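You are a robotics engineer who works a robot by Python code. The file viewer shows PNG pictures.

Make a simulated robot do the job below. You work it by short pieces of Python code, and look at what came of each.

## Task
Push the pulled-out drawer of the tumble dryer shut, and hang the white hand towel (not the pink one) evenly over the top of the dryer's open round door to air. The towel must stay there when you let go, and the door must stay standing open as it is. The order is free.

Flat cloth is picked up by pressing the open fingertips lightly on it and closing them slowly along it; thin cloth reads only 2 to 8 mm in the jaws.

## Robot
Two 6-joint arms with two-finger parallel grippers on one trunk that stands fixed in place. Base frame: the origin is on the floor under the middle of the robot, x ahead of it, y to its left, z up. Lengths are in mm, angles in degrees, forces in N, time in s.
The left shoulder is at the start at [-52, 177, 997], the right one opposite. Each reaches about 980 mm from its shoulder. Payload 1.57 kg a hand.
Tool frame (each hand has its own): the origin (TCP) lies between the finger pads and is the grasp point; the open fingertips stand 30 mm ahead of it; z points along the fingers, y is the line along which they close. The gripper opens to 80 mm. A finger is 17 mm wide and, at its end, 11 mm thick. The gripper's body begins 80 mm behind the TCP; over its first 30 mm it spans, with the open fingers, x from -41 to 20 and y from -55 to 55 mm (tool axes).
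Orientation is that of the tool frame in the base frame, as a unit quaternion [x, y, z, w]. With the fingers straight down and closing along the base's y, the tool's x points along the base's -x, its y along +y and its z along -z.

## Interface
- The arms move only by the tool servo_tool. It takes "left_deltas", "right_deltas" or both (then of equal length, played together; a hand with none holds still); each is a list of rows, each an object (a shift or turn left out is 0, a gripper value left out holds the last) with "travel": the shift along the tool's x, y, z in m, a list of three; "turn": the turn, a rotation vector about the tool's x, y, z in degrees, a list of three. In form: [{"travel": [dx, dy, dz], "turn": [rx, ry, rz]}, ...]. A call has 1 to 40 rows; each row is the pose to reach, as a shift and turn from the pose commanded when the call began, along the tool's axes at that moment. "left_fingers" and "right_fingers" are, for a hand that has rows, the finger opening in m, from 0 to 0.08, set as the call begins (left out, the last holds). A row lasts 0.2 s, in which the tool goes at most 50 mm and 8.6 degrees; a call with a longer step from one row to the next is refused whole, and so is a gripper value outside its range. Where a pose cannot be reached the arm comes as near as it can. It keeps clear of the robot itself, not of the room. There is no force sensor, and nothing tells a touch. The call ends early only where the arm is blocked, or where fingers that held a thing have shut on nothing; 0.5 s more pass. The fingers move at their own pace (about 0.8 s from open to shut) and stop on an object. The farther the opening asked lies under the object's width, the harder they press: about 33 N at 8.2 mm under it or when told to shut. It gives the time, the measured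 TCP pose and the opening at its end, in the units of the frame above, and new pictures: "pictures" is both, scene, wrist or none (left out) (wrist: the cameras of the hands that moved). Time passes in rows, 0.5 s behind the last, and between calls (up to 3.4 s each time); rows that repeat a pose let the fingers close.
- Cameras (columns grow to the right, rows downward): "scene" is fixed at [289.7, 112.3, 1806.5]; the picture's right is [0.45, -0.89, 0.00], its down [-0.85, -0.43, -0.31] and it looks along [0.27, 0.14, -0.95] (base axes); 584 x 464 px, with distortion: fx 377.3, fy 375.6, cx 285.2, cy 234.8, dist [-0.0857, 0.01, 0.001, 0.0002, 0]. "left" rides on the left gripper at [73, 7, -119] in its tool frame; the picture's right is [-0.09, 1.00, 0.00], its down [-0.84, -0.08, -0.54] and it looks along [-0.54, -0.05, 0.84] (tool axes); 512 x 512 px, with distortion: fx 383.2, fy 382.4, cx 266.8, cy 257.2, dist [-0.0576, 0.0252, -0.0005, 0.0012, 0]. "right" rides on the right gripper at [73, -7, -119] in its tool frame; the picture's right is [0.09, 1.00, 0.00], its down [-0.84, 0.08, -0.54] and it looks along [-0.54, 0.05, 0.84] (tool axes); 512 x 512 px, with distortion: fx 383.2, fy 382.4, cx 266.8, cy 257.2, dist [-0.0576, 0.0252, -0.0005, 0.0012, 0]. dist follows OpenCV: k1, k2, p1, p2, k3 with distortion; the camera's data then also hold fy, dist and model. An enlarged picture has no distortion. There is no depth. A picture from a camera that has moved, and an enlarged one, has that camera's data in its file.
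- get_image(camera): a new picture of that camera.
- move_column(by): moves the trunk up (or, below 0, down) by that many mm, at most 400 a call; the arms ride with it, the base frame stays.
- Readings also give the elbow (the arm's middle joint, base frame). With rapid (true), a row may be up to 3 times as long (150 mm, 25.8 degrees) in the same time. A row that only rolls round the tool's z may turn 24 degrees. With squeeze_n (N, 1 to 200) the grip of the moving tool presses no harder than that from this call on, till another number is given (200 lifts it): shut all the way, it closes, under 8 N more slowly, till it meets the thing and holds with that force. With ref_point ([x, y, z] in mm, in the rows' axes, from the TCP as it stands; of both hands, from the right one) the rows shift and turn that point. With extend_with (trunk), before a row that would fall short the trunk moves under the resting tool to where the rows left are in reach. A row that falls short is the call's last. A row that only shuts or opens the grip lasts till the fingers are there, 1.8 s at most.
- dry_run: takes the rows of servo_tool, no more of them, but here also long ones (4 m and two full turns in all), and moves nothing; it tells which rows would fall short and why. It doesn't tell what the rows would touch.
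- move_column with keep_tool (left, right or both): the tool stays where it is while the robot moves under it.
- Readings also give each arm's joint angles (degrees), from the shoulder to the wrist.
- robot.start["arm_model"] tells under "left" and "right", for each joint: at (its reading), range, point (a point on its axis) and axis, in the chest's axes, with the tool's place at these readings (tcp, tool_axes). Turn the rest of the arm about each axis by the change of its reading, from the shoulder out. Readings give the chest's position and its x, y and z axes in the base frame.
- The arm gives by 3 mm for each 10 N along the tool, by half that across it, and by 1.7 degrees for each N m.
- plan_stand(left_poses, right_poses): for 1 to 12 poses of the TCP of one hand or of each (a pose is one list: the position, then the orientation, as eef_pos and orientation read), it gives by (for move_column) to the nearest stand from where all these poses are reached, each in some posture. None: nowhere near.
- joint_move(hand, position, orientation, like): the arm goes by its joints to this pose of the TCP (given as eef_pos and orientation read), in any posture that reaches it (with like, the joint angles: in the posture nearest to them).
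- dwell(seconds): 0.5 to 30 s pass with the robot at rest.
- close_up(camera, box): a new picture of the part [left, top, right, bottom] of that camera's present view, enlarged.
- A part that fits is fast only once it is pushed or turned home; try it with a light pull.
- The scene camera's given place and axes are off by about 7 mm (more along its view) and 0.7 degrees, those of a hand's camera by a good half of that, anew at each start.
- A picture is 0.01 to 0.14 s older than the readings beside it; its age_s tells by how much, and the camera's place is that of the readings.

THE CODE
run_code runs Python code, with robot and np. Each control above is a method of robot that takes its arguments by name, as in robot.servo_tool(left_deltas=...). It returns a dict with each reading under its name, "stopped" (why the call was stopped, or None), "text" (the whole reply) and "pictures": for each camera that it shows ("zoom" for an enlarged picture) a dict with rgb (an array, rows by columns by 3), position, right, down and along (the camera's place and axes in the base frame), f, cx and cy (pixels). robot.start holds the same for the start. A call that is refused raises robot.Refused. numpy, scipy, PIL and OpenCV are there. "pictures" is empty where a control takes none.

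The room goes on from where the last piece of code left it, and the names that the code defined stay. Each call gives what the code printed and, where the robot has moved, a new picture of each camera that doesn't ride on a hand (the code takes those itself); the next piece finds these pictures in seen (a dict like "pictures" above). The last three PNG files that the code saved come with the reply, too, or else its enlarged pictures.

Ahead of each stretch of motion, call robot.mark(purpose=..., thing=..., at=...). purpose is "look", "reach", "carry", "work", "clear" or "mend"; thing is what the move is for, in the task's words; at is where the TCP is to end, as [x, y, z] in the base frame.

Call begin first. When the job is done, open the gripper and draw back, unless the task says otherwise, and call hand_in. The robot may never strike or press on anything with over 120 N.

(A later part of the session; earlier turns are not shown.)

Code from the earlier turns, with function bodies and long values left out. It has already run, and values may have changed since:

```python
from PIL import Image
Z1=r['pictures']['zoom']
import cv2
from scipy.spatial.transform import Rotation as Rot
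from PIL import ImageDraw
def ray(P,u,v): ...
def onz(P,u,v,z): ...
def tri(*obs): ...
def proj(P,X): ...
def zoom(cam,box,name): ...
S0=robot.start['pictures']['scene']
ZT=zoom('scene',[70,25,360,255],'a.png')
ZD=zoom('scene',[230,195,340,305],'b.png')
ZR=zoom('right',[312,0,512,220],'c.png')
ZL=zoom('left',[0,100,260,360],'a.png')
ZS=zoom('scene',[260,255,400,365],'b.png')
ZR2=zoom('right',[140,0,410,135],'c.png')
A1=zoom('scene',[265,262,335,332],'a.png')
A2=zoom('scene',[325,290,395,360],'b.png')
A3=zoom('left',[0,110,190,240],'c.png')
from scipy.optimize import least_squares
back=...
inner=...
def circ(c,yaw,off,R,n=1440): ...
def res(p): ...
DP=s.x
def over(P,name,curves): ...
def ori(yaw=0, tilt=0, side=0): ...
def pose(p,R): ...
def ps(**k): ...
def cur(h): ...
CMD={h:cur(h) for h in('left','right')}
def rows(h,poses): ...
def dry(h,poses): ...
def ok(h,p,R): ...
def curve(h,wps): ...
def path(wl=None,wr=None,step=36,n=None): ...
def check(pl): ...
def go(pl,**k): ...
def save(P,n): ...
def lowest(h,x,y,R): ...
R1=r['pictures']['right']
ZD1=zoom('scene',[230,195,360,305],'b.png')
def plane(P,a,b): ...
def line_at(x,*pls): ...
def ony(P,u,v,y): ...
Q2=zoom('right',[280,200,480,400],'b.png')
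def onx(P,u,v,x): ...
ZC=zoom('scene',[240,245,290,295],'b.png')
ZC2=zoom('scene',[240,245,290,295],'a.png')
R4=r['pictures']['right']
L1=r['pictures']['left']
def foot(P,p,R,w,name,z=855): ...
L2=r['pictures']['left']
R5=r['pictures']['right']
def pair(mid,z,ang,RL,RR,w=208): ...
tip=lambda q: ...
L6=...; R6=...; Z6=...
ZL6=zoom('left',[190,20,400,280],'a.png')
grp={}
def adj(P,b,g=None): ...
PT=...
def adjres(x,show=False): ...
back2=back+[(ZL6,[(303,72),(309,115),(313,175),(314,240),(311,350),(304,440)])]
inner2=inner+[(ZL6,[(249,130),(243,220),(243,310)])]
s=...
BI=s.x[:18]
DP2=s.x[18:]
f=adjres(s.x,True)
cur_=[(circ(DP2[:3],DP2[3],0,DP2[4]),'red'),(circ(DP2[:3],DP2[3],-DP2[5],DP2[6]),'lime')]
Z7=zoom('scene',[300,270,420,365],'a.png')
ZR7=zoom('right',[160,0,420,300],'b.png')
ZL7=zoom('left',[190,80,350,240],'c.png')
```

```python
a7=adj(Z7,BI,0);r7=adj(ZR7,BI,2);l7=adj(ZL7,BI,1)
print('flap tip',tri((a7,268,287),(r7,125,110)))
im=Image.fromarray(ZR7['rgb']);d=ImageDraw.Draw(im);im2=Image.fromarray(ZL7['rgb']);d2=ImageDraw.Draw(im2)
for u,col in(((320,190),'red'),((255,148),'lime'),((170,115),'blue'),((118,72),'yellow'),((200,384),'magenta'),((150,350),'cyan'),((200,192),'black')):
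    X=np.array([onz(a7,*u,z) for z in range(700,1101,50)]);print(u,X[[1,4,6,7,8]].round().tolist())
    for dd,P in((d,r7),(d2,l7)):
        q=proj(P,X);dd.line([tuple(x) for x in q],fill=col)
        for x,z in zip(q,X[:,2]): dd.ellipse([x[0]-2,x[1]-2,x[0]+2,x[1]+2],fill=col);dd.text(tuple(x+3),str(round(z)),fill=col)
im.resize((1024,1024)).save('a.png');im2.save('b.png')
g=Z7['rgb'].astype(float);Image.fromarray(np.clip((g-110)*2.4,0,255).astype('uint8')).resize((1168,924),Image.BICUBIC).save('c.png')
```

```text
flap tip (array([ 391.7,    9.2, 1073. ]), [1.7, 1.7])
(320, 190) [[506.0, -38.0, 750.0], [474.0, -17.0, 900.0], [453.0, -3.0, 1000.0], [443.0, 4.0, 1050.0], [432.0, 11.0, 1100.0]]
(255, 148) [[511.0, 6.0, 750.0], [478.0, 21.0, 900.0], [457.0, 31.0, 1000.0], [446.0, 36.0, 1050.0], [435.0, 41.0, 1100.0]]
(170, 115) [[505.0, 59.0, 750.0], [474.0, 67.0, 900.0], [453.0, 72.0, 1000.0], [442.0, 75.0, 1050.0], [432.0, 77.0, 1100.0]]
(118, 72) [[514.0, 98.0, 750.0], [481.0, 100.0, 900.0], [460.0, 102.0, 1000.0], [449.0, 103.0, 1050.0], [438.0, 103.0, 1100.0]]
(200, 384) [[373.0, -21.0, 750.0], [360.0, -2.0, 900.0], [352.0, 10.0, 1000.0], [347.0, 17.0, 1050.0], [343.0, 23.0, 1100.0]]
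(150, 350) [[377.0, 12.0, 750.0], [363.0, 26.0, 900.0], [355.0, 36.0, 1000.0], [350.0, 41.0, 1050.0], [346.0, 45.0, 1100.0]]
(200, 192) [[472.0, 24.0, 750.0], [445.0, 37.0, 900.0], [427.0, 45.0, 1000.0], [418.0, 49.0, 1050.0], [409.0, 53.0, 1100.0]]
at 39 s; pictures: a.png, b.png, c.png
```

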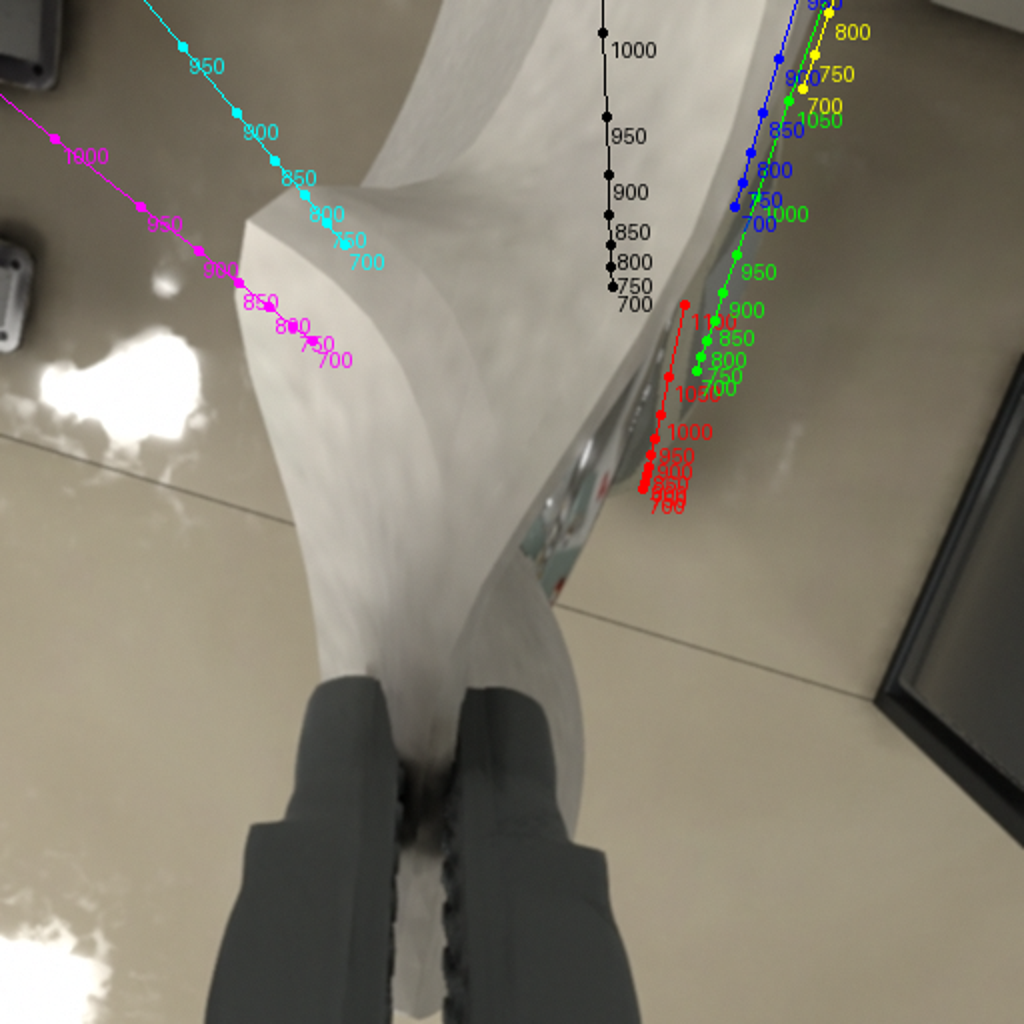

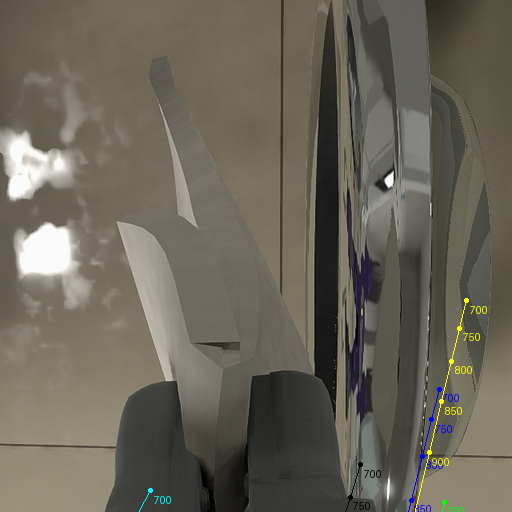

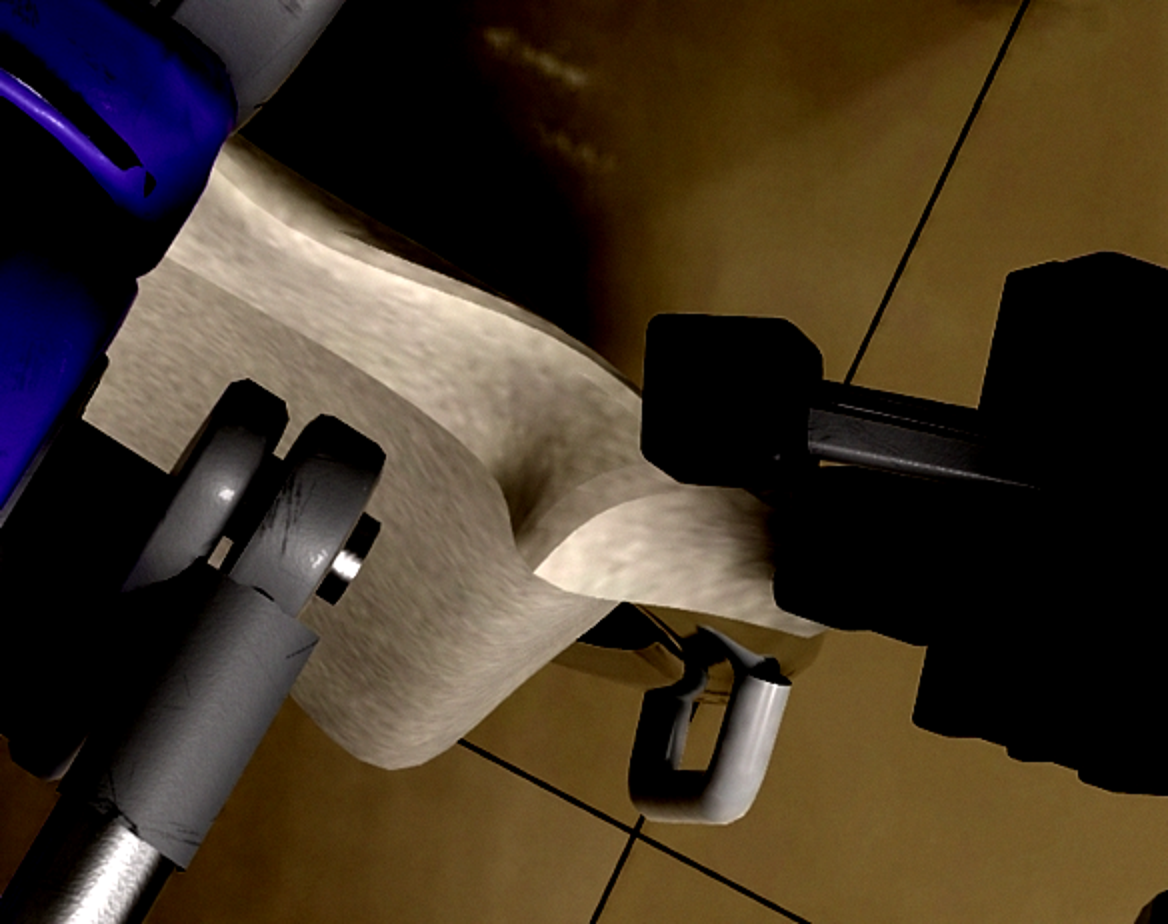

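```python
W=[pair((424,60),940,-90,ori(-88,-5),ori(-86,0),213),
   pair((445,58),825,-90,ori(-90,-4),ori(-90,4),216)]
pl=path(wl=[w[0] for w in W],wr=[w[1] for w in W],step=28);c=check(pl);print(len(pl['left']),c)
if c.startswith('every'):
    robot.mark(purpose='carry',thing='white hand towel',at=[float(x) for x in W[-1][1][0]])
    r=go(pl,pictures='wrist')
    L7=r['pictures']['left'];R7=r['pictures']['right'];save(L7,'a.png');save(R7,'b.png');Z8=zoom('scene',[260,255,420,380],'c.png')
```

```text
11 every row is in reach
left cmd [445.  163.9 854.9] meas [442.6, 164.6, 854.5] ang err 0.12 grip 4.6 [-3.3, 20.2, 0.0, 124.2, -4.5, 82.2, -86.0]
right cmd [445.  -47.9 854.9] meas [444.9, -47.5, 854.5] ang err 0.09 grip 5.2 [-16.7, 23.1, 0.0, 122.5, -6.2, 83.6, 107.4]
t 42.1 stopped None [-81.6, -0.1, 1001.4]
at 42 s; pictures: scene, a.png, b.png, c.png
```

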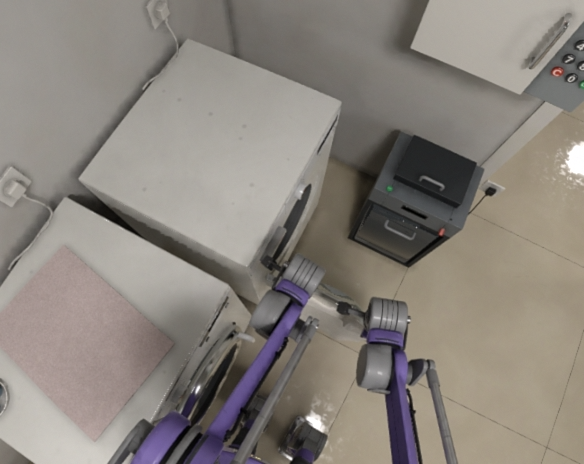

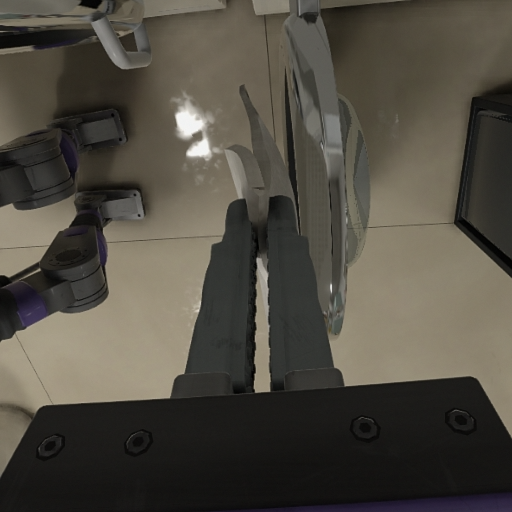

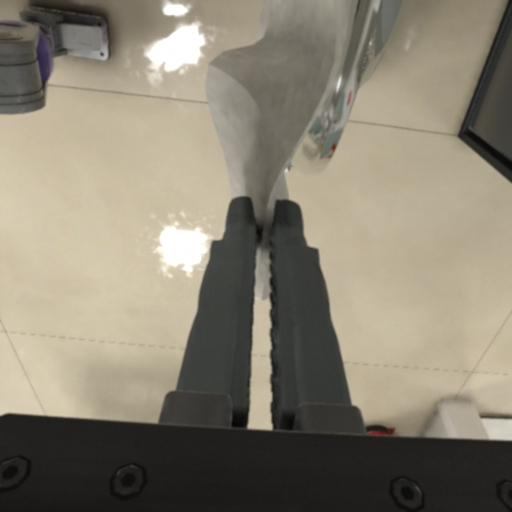

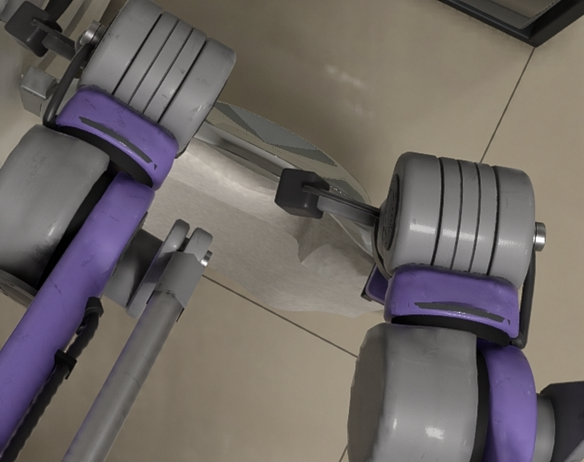

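```python
z8=adj(Z8,BI,0)
print([onz(z8,*u,492).round() for u in[(210,275),(250,303),(275,313),(320,312),(360,318),(380,308)]],onz(adj(L7,BI,1),242,86,492).round())
ZL8=zoom('left',[140,0,490,350],'a.png');grp[id(ZL8)]=1;grp[id(R7)]=2
over(adj(ZL8,BI),'a.png',cur_);over(adj(R7,BI),'b.png',cur_)
def lean(R,a): return Rot.from_euler('y',a,degrees=True)*R   # a>0: fingers point back toward the robot
RL,RR=ori(-90,-4),ori(-90,4)
arc=[(475,806,0),(530,786,4),(580,750,10),(610,700,16),(614,658,20),(598,615,20)]
W=[pair((x,58),z,-90,lean(RL,a),lean(RR,a),216) for x,z,a in arc]
pl=path(wl=[w[0] for w in W],wr=[w[1] for w in W],step=22);print(len(pl['left']),check(pl))
print([ (p+R.apply([73,7,-119])).round().tolist() for p,R in pl['left'][::3]+pl['left'][-1:]])
```

```text
[array([417.,  44., 492.]), array([412.,  -1., 492.]), array([414., -26., 492.]), array([435., -63., 492.]), array([447., -99., 492.]), array([ 464., -112.,  492.])] [421. 197. 492.]
17 left hand would fall short: row 15 (row 15: joint 2 at its end (1 is at the shoulder); short by 11.0 mm and 0.0 degrees; another posture of the arm reaches the last pose; with extend_with the robot looks for a place from which the rows are in reach)
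right hand would fall short: row 13, 14, 15, 16, 17 (row 13: joint 2 at its end (1 is at the shoulder); short by 7.0 mm and 1.0 degrees; no clear posture reaches the last pose from here; it does with the tool turned by [20.0, -21.0, -6.0] degrees about the base axes; with extend_with the robot looks for a place from which the rows are in reach)
[[458.0, 228.0, 975.0], [511.0, 228.0, 951.0], [578.0, 228.0, 924.0], [636.0, 228.0, 879.0], [669.0, 228.0, 817.0], [661.0, 228.0, 763.0], [657.0, 228.0, 757.0]]
at 43 s; pictures: scene, a.png, b.png
```

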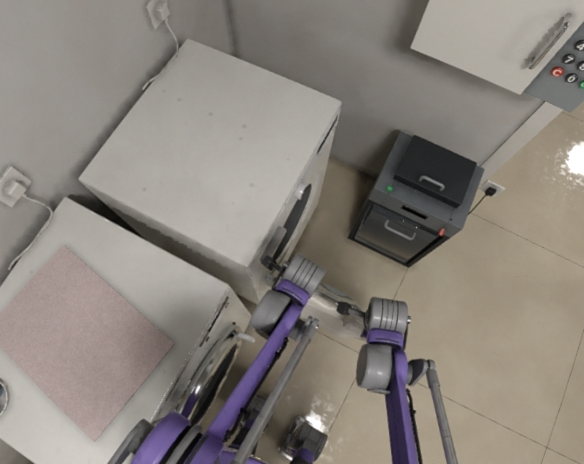

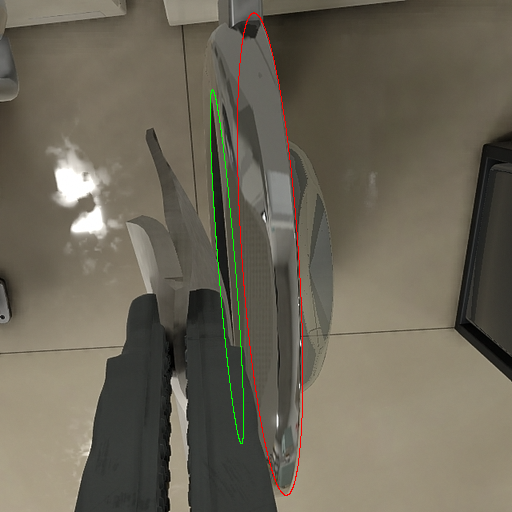

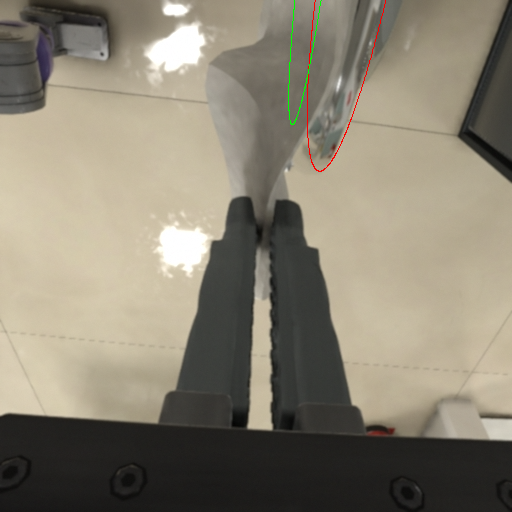

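```python
arc=[(475,806,0),(530,786,3),(580,752,7),(610,702,9),(613,655,9),(591,607,7)]
W=[pair((x,59),z,-90,lean(RL,a),lean(RR,a),216) for x,z,a in arc]
pl=path(wl=[w[0] for w in W],wr=[w[1] for w in W],step=21);c=check(pl);print(len(pl['left']),c)
if c.startswith('every'):
    robot.mark(purpose='carry',thing='white hand towel',at=[float(x) for x in W[-1][1][0]])
    r=go(pl,pictures='wrist')
    L8=r['pictures']['left'];R8=r['pictures']['right'];save(L8,'a.png');save(R8,'b.png');Z9=zoom('scene',[250,235,420,370],'c.png')
```

```text
18 every row is in reach
left cmd [594.6 164.9 636.7] meas [594.0, 164.6, 636.8] ang err 0.35 grip 4.6 [-2.3, 69.4, 0.0, 122.4, -4.1, 89.6, -87.5]
right cmd [594.6 -46.9 636.7] meas [594.0, -46.5, 636.0] ang err 0.19 grip 5.2 [-11.9, 72.0, 0.0, 119.3, -3.9, 90.1, 101.9]
t 46.9 stopped None [-81.6, -0.1, 1001.4]
at 47 s; pictures: scene, a.png, b.png, c.png
```

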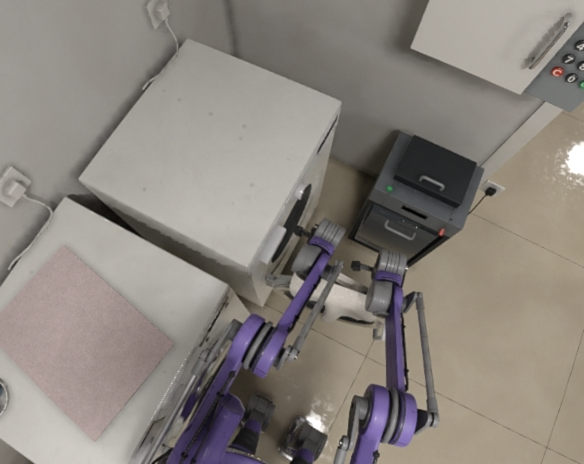

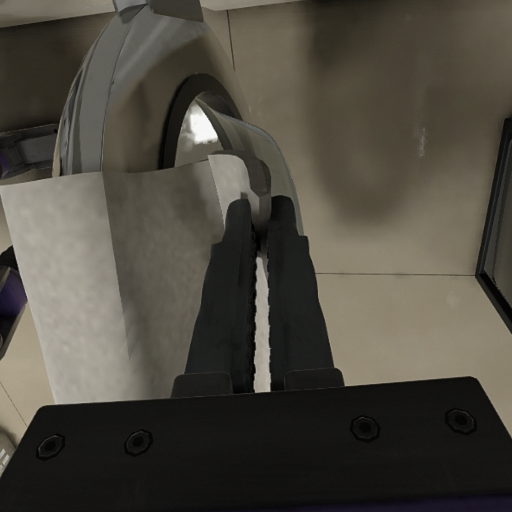

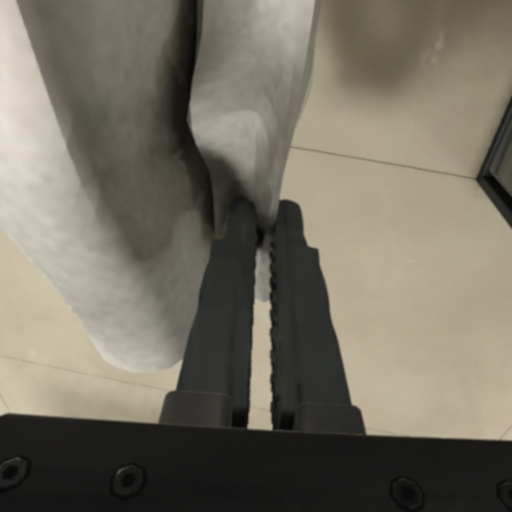

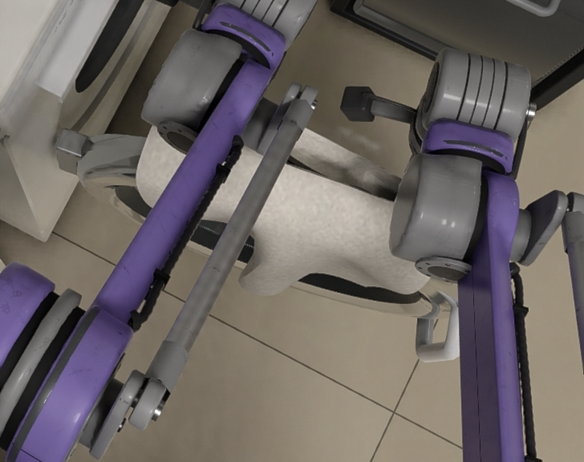

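```python
Z10=zoom('scene',[270,262,390,357],'a.png');z10=adj(Z10,BI,0);z9=adj(Z9,BI,0)
for x in(455,467): print(x,[onx(z9,*u,x).round().tolist() for u in[(150,208),(215,220),(305,275),(330,274),(370,285),(410,293),(430,283)]])
print([onx(z9,265,295,x).round().tolist() for x in(380,400,420,440)])
over(z10,'b.png',cur_);over(adj(L8,BI,1),'c.png',[(circ(DP2[:3],DP2[3],0,DP2[4])[:400],'red')])
```

```text
455 [[455.0, 164.0, 674.0], [455.0, 108.0, 779.0], [455.0, 20.0, 741.0], [455.0, 8.0, 802.0], [455.0, -18.0, 841.0], [455.0, -40.0, 887.0], [455.0, -38.0, 953.0]]
467 [[467.0, 168.0, 595.0], [467.0, 107.0, 707.0], [467.0, 14.0, 667.0], [467.0, 1.0, 732.0], [467.0, -27.0, 773.0], [467.0, -50.0, 823.0], [467.0, -49.0, 893.0]]
[[380.0, 65.0, 1077.0], [400.0, 55.0, 926.0], [420.0, 45.0, 776.0], [440.0, 36.0, 626.0]]
at 48 s; pictures: a.png, b.png, c.png
```

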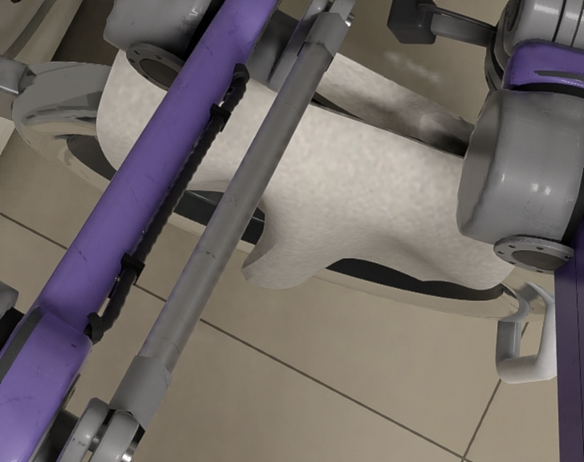

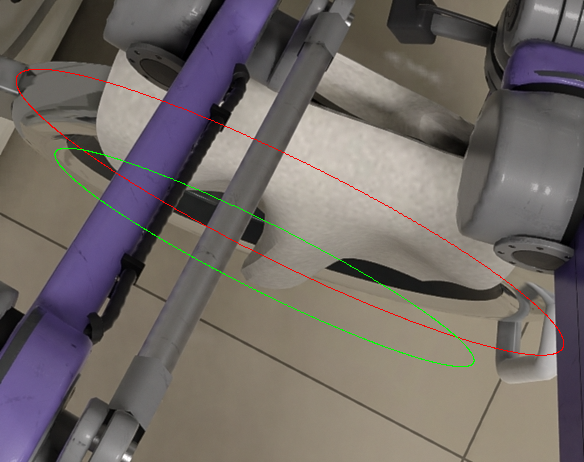

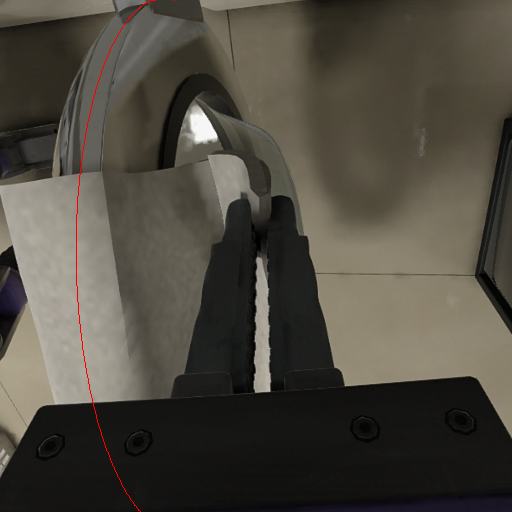

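```python
H=np.array([503.,277.,0])
def rotH(X,a): return Rot.from_euler('z',a,degrees=True).apply(np.array(X,float)-H)+H
ZH=zoom('scene',[325,290,395,360],'a.png')
a2=adj(A2,BI,0);zh=adj(ZH,BI,0)
hp=[onz(a2,*u,z) for u,z in(((335,425),385),((392,431),500),((328,395),385))];print(np.round(hp))
for a in(0,4,6,8,10): print(a,proj(zh,rotH(hp,a)).round().tolist())
def doorcur(a): return [(rotH(c,a),col) for c,col in cur_]
over(z10,'b.png',doorcur(7));over(adj(L8,BI,1),'c.png',[(rotH(circ(DP2[:3],DP2[3],0,DP2[4])[:400],7),'red')])
```

```text
[[ 432. -158.  385.]
 [ 431. -163.  500.]
 [ 445. -148.  385.]]
0 [[335.0, 425.0], [392.0, 431.0], [328.0, 395.0]]
4 [[363.0, 379.0], [422.0, 380.0], [354.0, 349.0]]
6 [[375.0, 355.0], [436.0, 353.0], [365.0, 326.0]]
8 [[387.0, 330.0], [448.0, 327.0], [376.0, 302.0]]
10 [[398.0, 306.0], [460.0, 299.0], [386.0, 278.0]]
at 48 s; pictures: a.png, b.png, c.png
```

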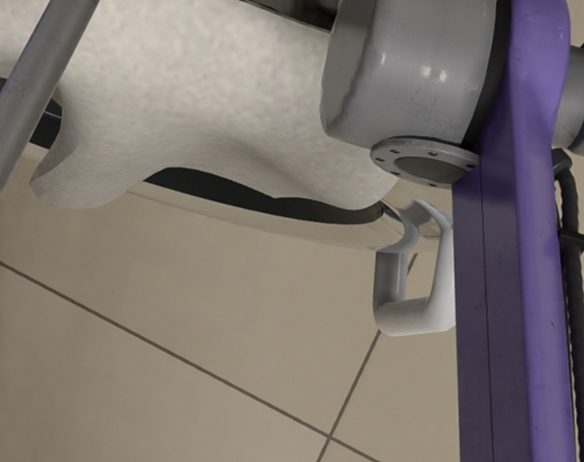

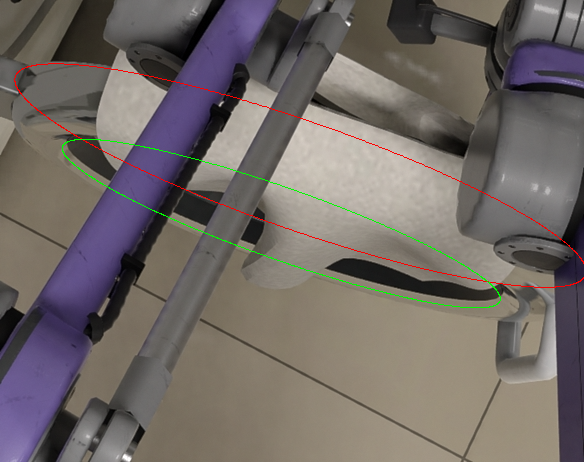

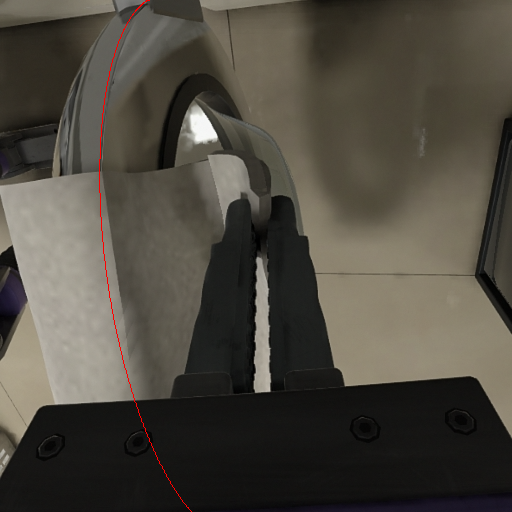

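```python
from scipy.ndimage import gaussian_filter as gf
def sample(P,X):
    q=proj(P,X.reshape(-1,3)).reshape(X.shape[:2]+(2,)).astype('float32')
    return cv2.remap(P['rgb'].astype('float32').mean(2),q[...,0],q[...,1],cv2.INTER_CUBIC)
def hp_(g,a=0.9,b=4):
    g=np.log(np.maximum(g,5));h=gf(g,a)-gf(g,b);return np.clip(h,-.04,.04).astype('float32')
zt_=adj(ZT,BI,0);cA,cB,cC,cD=[onz(zt_,*u,855) for u in[(383,364),(457,202),(221,118),(129,266)]]
Wd,Ln=np.linalg.norm(cB-cA),np.linalg.norm(cD-cA);print(Wd,Ln)
ss,ll=np.meshgrid(np.arange(300)/300,np.arange(420)/420);ss=ss[...,None];ll=ll[...,None]
XT=cA*(1-ss)*(1-ll)+cB*ss*(1-ll)+cC*ss*ll+cD*(1-ss)*ll
REF=hp_(sample(zt_,XT))
def band(P,a,offs=np.arange(10,-55,-1),arcs=np.arange(-170,171)):
    o,t=np.meshgrid(offs,arcs/229.,indexing='ij');R=229.-np.clip(-o-22,0,None)**2/60
    X=np.stack([DP2[0]+o,DP2[1]-R*np.sin(t),DP2[2]+R*np.cos(t)],-1)
    return sample(P,rotH(X.reshape(-1,3),a).reshape(X.shape))
def match(g,r0,r1,c0,c1,ref=None):
    ref=REF if ref is None else ref;h=hp_(g);best=[]
    for ang in range(-20,21,2):
      for sy in(.8,.9,1,1.1,1.2):
        M=cv2.getRotationMatrix2D(((c0+c1)/2,(r0+r1)/2),ang,1);M[1]*=sy;M[1,2]+=(1-sy)*(r0+r1)/2
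        t=cv2.warpAffine(h,M,h.shape[::-1])[r0:r1,c0:c1];m=cv2.matchTemplate(ref,t,cv2.TM_CCOEFF_NORMED);_,v,_,l=cv2.minMaxLoc(m)
        best.append((round(v,2),ang,sy,l[0]+(c1-c0)//2,l[1]+(r1-r0)//2))
    return sorted(best,reverse=True)[:3]
Z11=adj(zoom('scene',[285,262,380,337],'c.png'),BI,0)
g=band(Z11,7.7)
for c in(170,195,220,245): print(c-170,match(g,16,44,c-25,c+25))
Image.fromarray(np.clip(128+REF*3000,0,255).astype('uint8')).resize((600,840)).save('a.png');Image.fromarray(np.clip(128+hp_(g)*3000,0,255).astype('uint8')).resize((1023,195)).save('b.png')
```

```text
299.0963796165631 422.5865087974176
0 [(0.39, 2, 0.8, 82, 215), (0.39, -6, 0.9, 81, 219), (0.39, -8, 0.9, 81, 219)]
25 [(0.58, 0, 0.9, 178, 211), (0.58, -2, 0.9, 178, 211), (0.55, 0, 0.8, 178, 211)]
50 [(0.54, -2, 0.9, 201, 211), (0.53, 0, 0.9, 201, 211), (0.5, -4, 0.9, 201, 211)]
75 [(0.38, -10, 1.1, 122, 245), (0.38, -12, 1.1, 122, 245), (0.37, -8, 1.1, 122, 245)]
at 48 s; pictures: c.png, a.png, b.png
```

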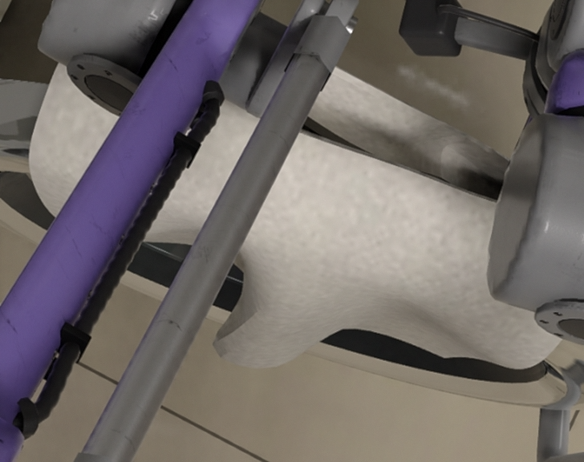

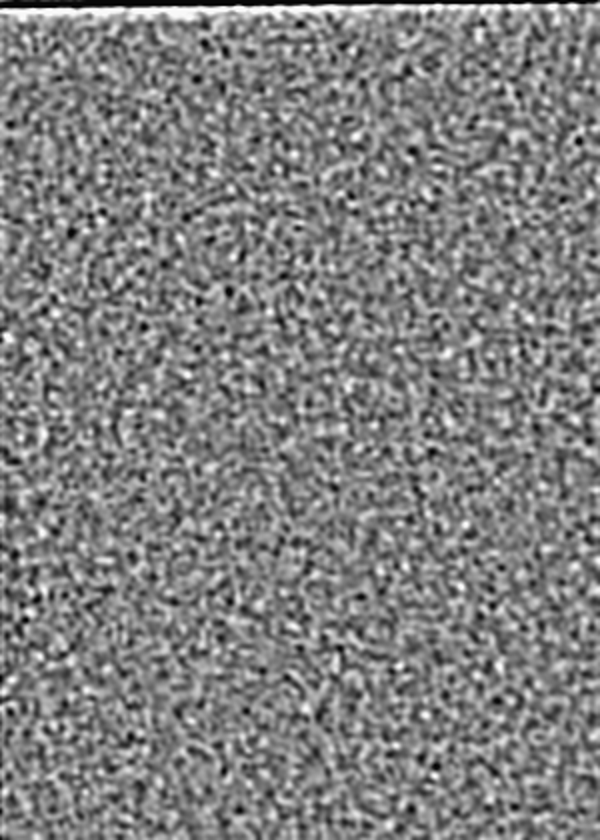

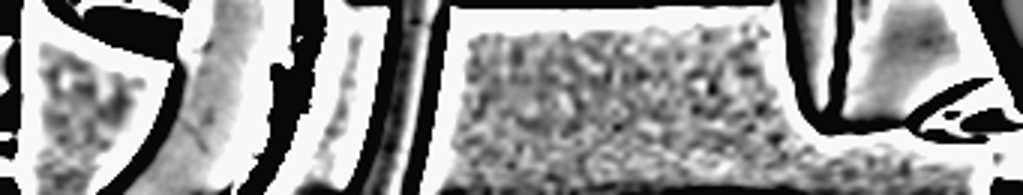

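```python
def dpair(x,z,a,ln):
    m=rotH([x,59,0],a)[:2];Rz=Rot.from_euler('z',a,degrees=True)
    return pair(m,z,-90+a,Rz*lean(RL,ln),Rz*lean(RR,ln),216)
w1=dpair(588,590,7,2)
pl=path(wl=[w1[0]],wr=[w1[1]],n=5);c=check(pl);print(c,w1[0][0]+w1[0][1].apply([73,7,-119]))
if c.startswith('every'):
    robot.mark(purpose='carry',thing='white hand towel',at=[float(x) for x in w1[1][0]])
    r=go(pl)
    offs=[(4,0),(10,2),(15,8),(19,20),(21,36),(22,50),(22,56)]
    pl={h:[(CMD[h][0]+[a,0,b],CMD[h][1]) for a,b in offs] for h in('left','right')};c=check(pl);print(c)
    if c.startswith('every'):
        robot.mark(purpose='clear',thing='white hand towel',at=[float(x) for x in pl['right'][-1][0]])
        r=go(pl,left_fingers=0.05,right_fingers=0.05,pictures='wrist')
        L9=r['pictures']['left'];R9=r['pictures']['right'];save(L9,'a.png');save(R9,'b.png');Z12=zoom('scene',[250,235,420,370],'c.png')
```

```text
every row is in reach [605.4326093  241.64835008 743.39132188]
left cmd [602.1 176.2 619.9] meas [601.6, 176.8, 621.2] ang err 0.4 grip 4.6 [-1.2, 69.3, 0.0, 126.0, -3.8, 84.4, -81.6]
right cmd [627.9 -34.  619.9] meas [626.9, -33.7, 619.4] ang err 0.29 grip 5.2 [-12.7, 76.7, 0.0, 116.5, -5.5, 84.5, 96.4]
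t 48.9 stopped None [-81.6, -0.1, 1001.4]
every row is in reach
left cmd [624.1 176.2 675.9] meas [623.5, 175.8, 676.1] ang err 0.21 grip 50.0 [-1.2, 65.5, 0.0, 118.0, -3.8, 84.5, -81.7]
right cmd [649.9 -34.  675.9] meas [649.9, -32.0, 676.8] ang err 0.21 grip 49.9 [-12.6, 74.2, 0.0, 107.6, -5.5, 84.6, 95.9]
t 50.9 stopped None [-81.6, -0.1, 1001.4]
at 51 s; pictures: scene, a.png, b.png, c.png
```

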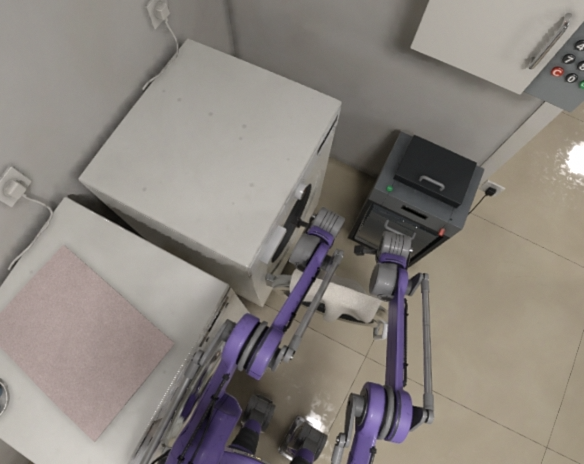

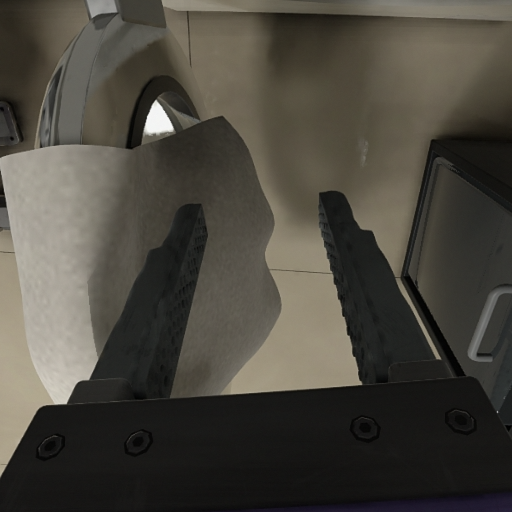

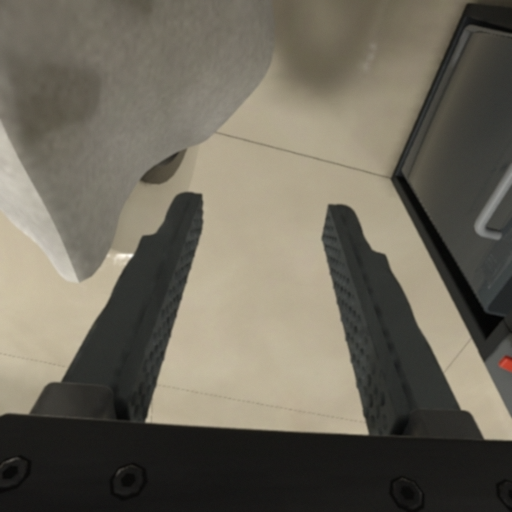

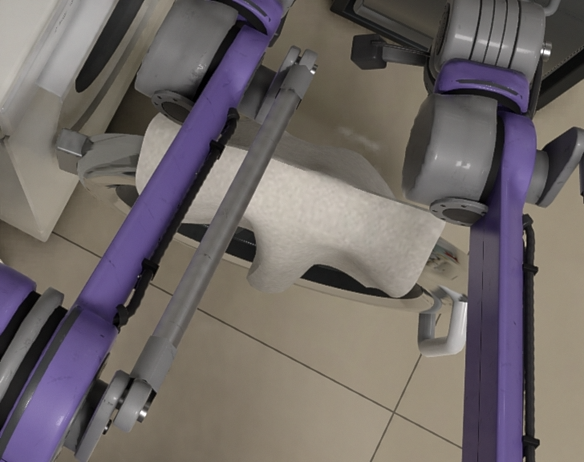

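```python
Rm=lean(ori(-90,4),6);zm=Rm.apply([0,0,1])
s0=np.array([636,-137,545])-30*zm;s1=np.array([559,-137,545])-30*zm
pl=path(wr=[([650,-115,650],lean(ori(-87,4),4)),(s0,Rm)],step=30)
v=np.r_[[6]*8,5,5,4,4,3,3,2,2,1.];u=np.cumsum(v)/v.sum()
pl['right']+=[(s0+(s1-s0)*x,Rm) for x in u];c=check(pl);print(len(pl['right']),c)
if c.startswith('every'):
    robot.mark(purpose='mend',thing="dryer's open round door",at=[float(x) for x in s1])
    r=go(pl,pictures='wrist');R10=r['pictures']['right'];save(R10,'b.png')
    Z13=zoom('scene',[260,255,400,365],'c.png');over(adj(Z13,BI,0),'c.png',cur_)
    L10=robot.get_image(camera='left')['pictures']['left'];over(adj(L10,BI,1),'a.png',[(circ(DP2[:3],DP2[3],0,DP2[4])[:400],'red')])
```

```text
25 right hand would fall short: row 7, 8, 9 (row 7: joint 2 at its end (1 is at the shoulder); short by 11.0 mm and 1.0 degrees; another posture of the arm reaches the last pose; with extend_with the robot looks for a place from which the rows are in reach)
at 51 s; pictures: scene
```

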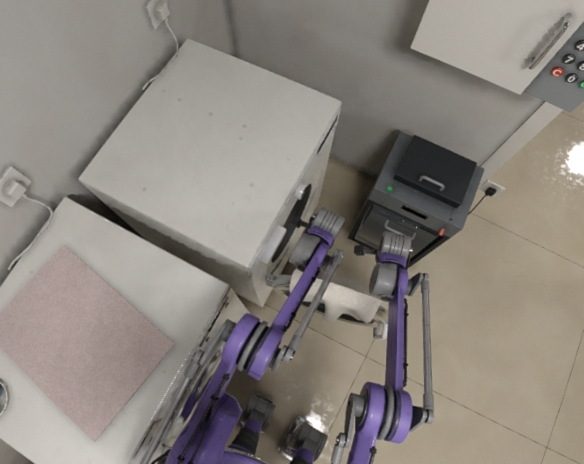

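```python
Rm=lean(ori(-90,4),2);zm=Rm.apply([0,0,1])
s0=np.array([634,-137,548])-30*zm;s1=np.array([559,-137,548])-30*zm
pl=path(wr=[([648,-115,650],lean(ori(-87,4),2)),(s0,Rm)],step=30)
pl['right']+=[(s0+(s1-s0)*x,Rm) for x in u];c=check(pl);print(len(pl['right']),c)
if c.startswith('every'):
    robot.mark(purpose='mend',thing="dryer's open round door",at=[float(x) for x in s1])
    r=go(pl,pictures='wrist');R10=r['pictures']['right'];save(R10,'b.png')
    Z13=zoom('scene',[260,255,400,365],'c.png');over(adj(Z13,BI,0),'c.png',cur_)
    L10=robot.get_image(camera='left')['pictures']['left'];over(adj(L10,BI,1),'a.png',[(circ(DP2[:3],DP2[3],0,DP2[4])[:400],'red')])
```

```text
25 every row is in reach
right cmd [ 560.  -134.9  577.9] meas [561.1, -135.1, 577.7] ang err 0.12 grip 49.9 [-5.1, 70.5, 0.0, 135.8, -4.5, 84.6, 95.5]
t 56.3 stopped None [-81.6, -0.2, 1001.4]
at 56 s; pictures: scene, b.png, c.png, a.png
```

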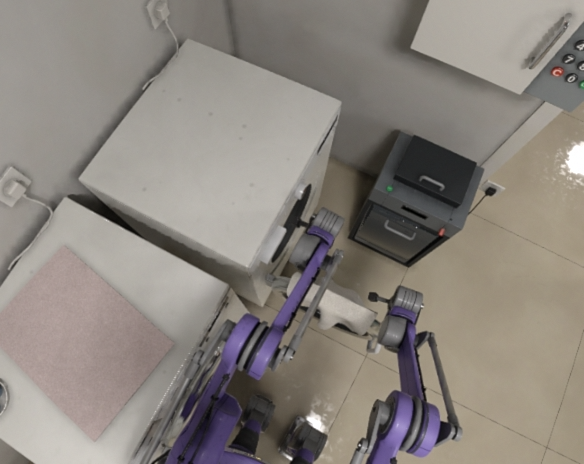

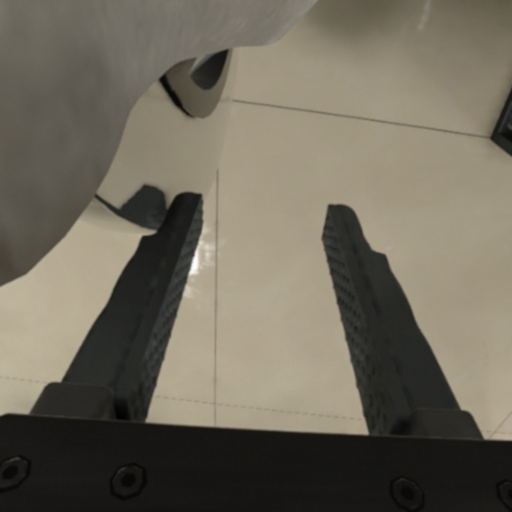

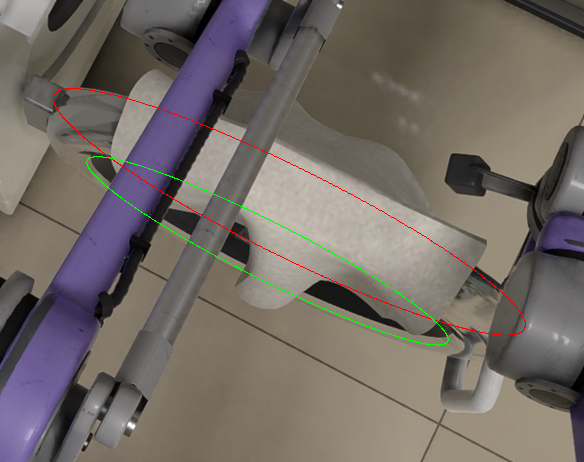

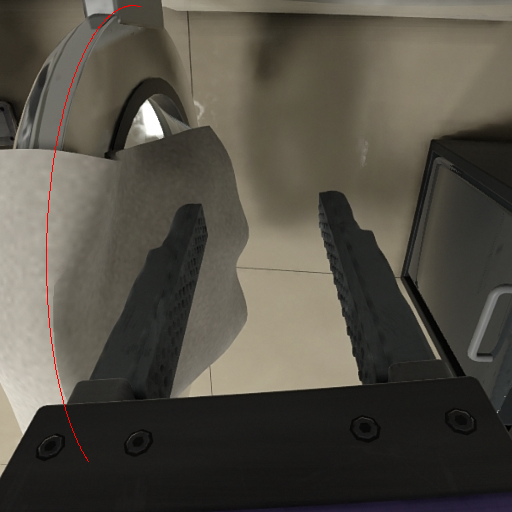

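```python
Rl=CMD['left'][1]
pl=path(wl=[([630,172,715],Rl),([615,175,900],ori(-80,-3)),([500,390,1020],ori(-55))],
        wr=[([585,-148,605],Rm),([585,-185,790],ori(-90,3)),([520,-240,960],ori(-75))],step=36);c=check(pl);print(len(pl['left']),c)
if c.startswith('every'):
    robot.mark(purpose='clear',thing='white hand towel',at=[520.,-240.,960.])
    r=go(pl,pictures='wrist');L11=r['pictures']['left'];R11=r['pictures']['right']
    Image.fromarray(np.hstack([L11['rgb'],R11['rgb']])).save('a.png')
    Z14=zoom('scene',[260,255,400,365],'b.png');Z15=zoom('scene',[230,180,350,305],'c.png')
    Z16=adj(robot.close_up(camera='scene',box=[280,262,385,345])['pictures']['zoom'],BI,0);g=band(Z16,1)
    for c_ in(90,130,170,210,250): print(c_-170,match(g,16,44,c_-25,c_+25)[0])
```

```text
16 every row is in reach
left cmd [ 500.  390. 1020.] meas [500.8, 391.3, 1020.3] ang err 0.37 grip 50.0 [22.8, 23.9, 0.0, 89.5, 3.4, 82.4, -78.0]
right cmd [ 520. -240.  960.] meas [519.5, -238.6, 960.6] ang err 0.26 grip 49.9 [6.6, 22.7, 0.0, 100.4, 0.7, 82.1, 68.6]
t 60.0 stopped None [-81.6, -0.2, 1001.4]
-80 (0.53, 0, 0.9, 80, 236)
-40 (0.56, -2, 0.9, 120, 235)
0 (0.57, 0, 0.9, 159, 235)
40 (0.54, 0, 0.8, 198, 235)
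80 (0.51, -2, 0.9, 239, 237)
at 60 s; pictures: scene, a.png, b.png, c.png
```

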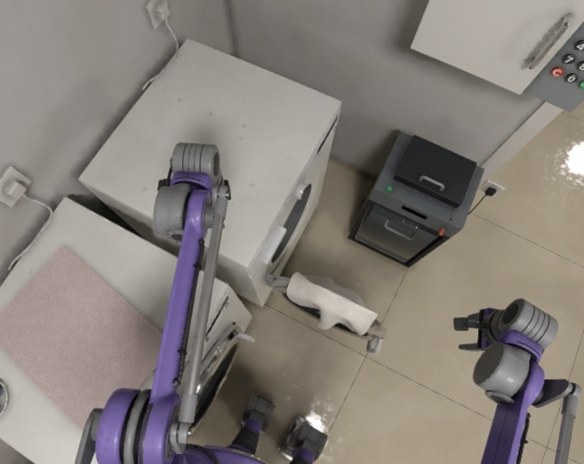

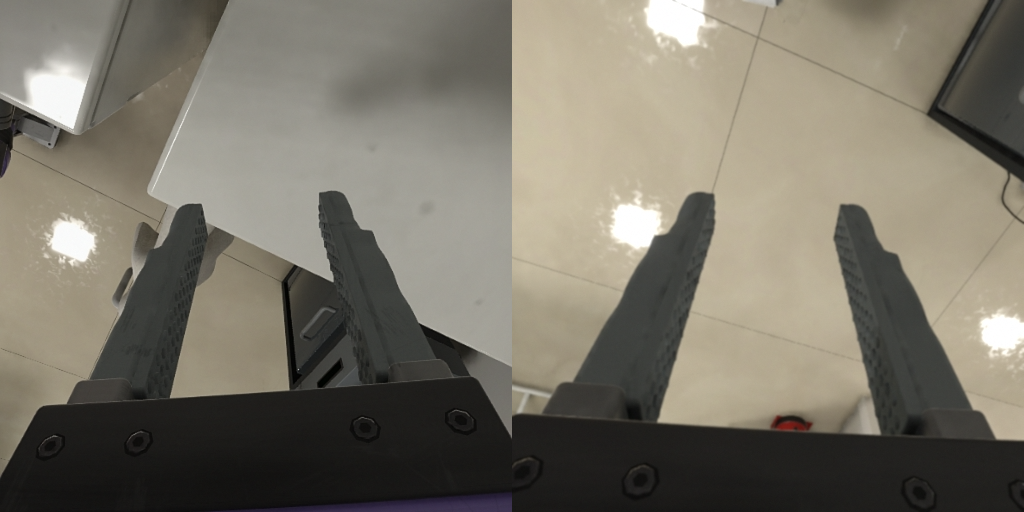

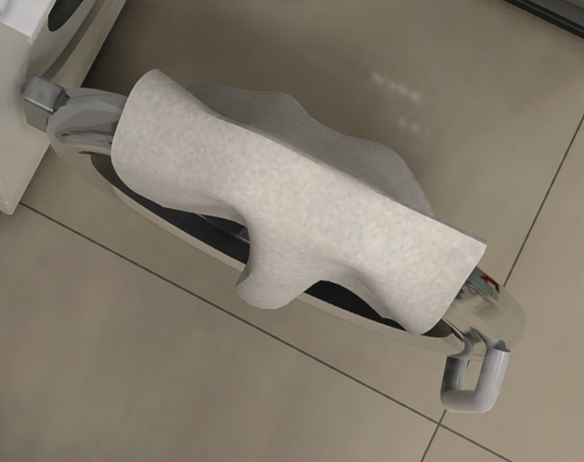

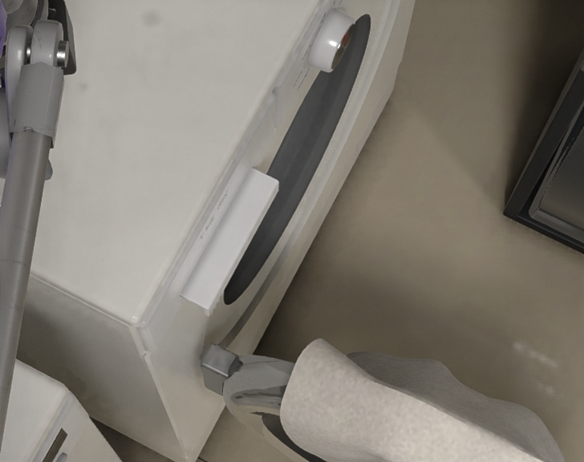

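```python
for n,P,a in(('released',Z12,8.5),('door back',Z13,1),('clear',Z14,1)):
    g=band(adj(P,BI,0),a);print(n,[match(g,16,44,c_-25,c_+25)[0] for c_ in(200,230)])
r=robot.dwell(seconds=5)
Z17=zoom('scene',[260,255,400,365],'a.png');g=band(adj(Z17,BI,0),1);print('later',r['t'],[match(g,16,44,c_-25,c_+25)[0] for c_ in(200,230)])
ZL12=zoom('left',[90,180,260,350],'b.png')
z=adj(Z17,BI,0);l10=adj(L10,BI,1);l11=adj(L11,BI,1)
print('far bumps',tri((z,290,96),(l10,248,236)),tri((z,390,150),(l10,246,312)),'far corner',tri((z,205,84),(l10,210,127)))
print('near bulge',tri((z,240,298),(l11,139,222)))
```

```text
released [(0.54, 16, 0.8, 203, 17), (0.51, -2, 0.9, 218, 235)]
door back [(0.53, 0, 0.9, 189, 235), (0.52, -2, 0.8, 218, 235)]
clear [(0.52, 0, 0.9, 189, 235), (0.54, -2, 0.9, 218, 235)]
later 65.0 [(0.52, 0, 0.9, 189, 235), (0.55, -2, 0.8, 218, 235)]
far bumps (array([605.4,  86.5, 481.1]), [0.1, 0.1]) (array([603.7, -11.2, 471.5]), [1.3, 1.3]) far corner (array([577.2, 170.1, 464.6]), [14.0, 14.0])
near bulge (array([426.6,  51.3, 503.4]), [0.9, 0.9])
at 65 s; pictures: scene, a.png, b.png
```

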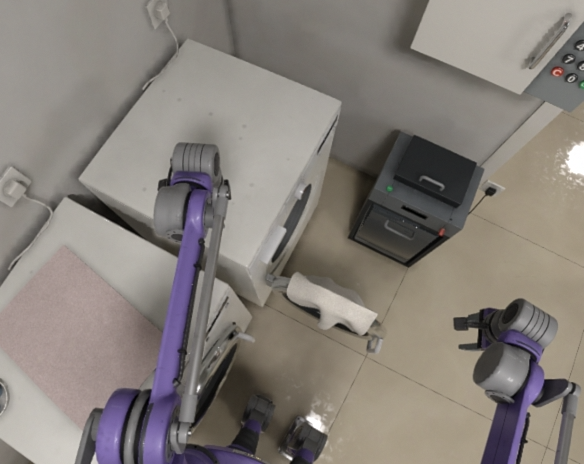

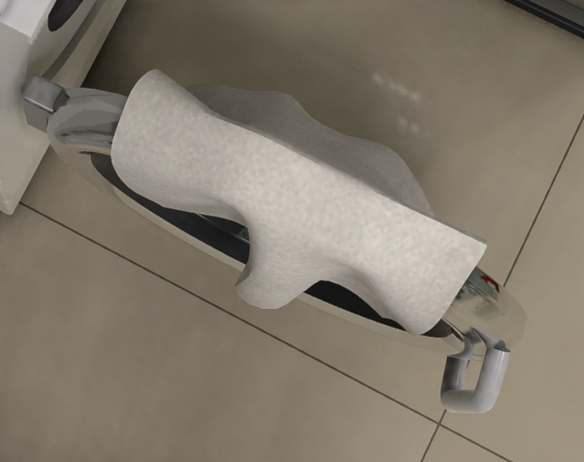

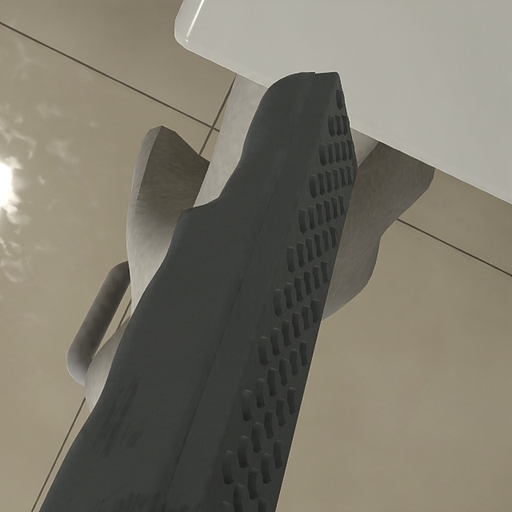

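Request:
hand_in()

```text
Handed in.
```

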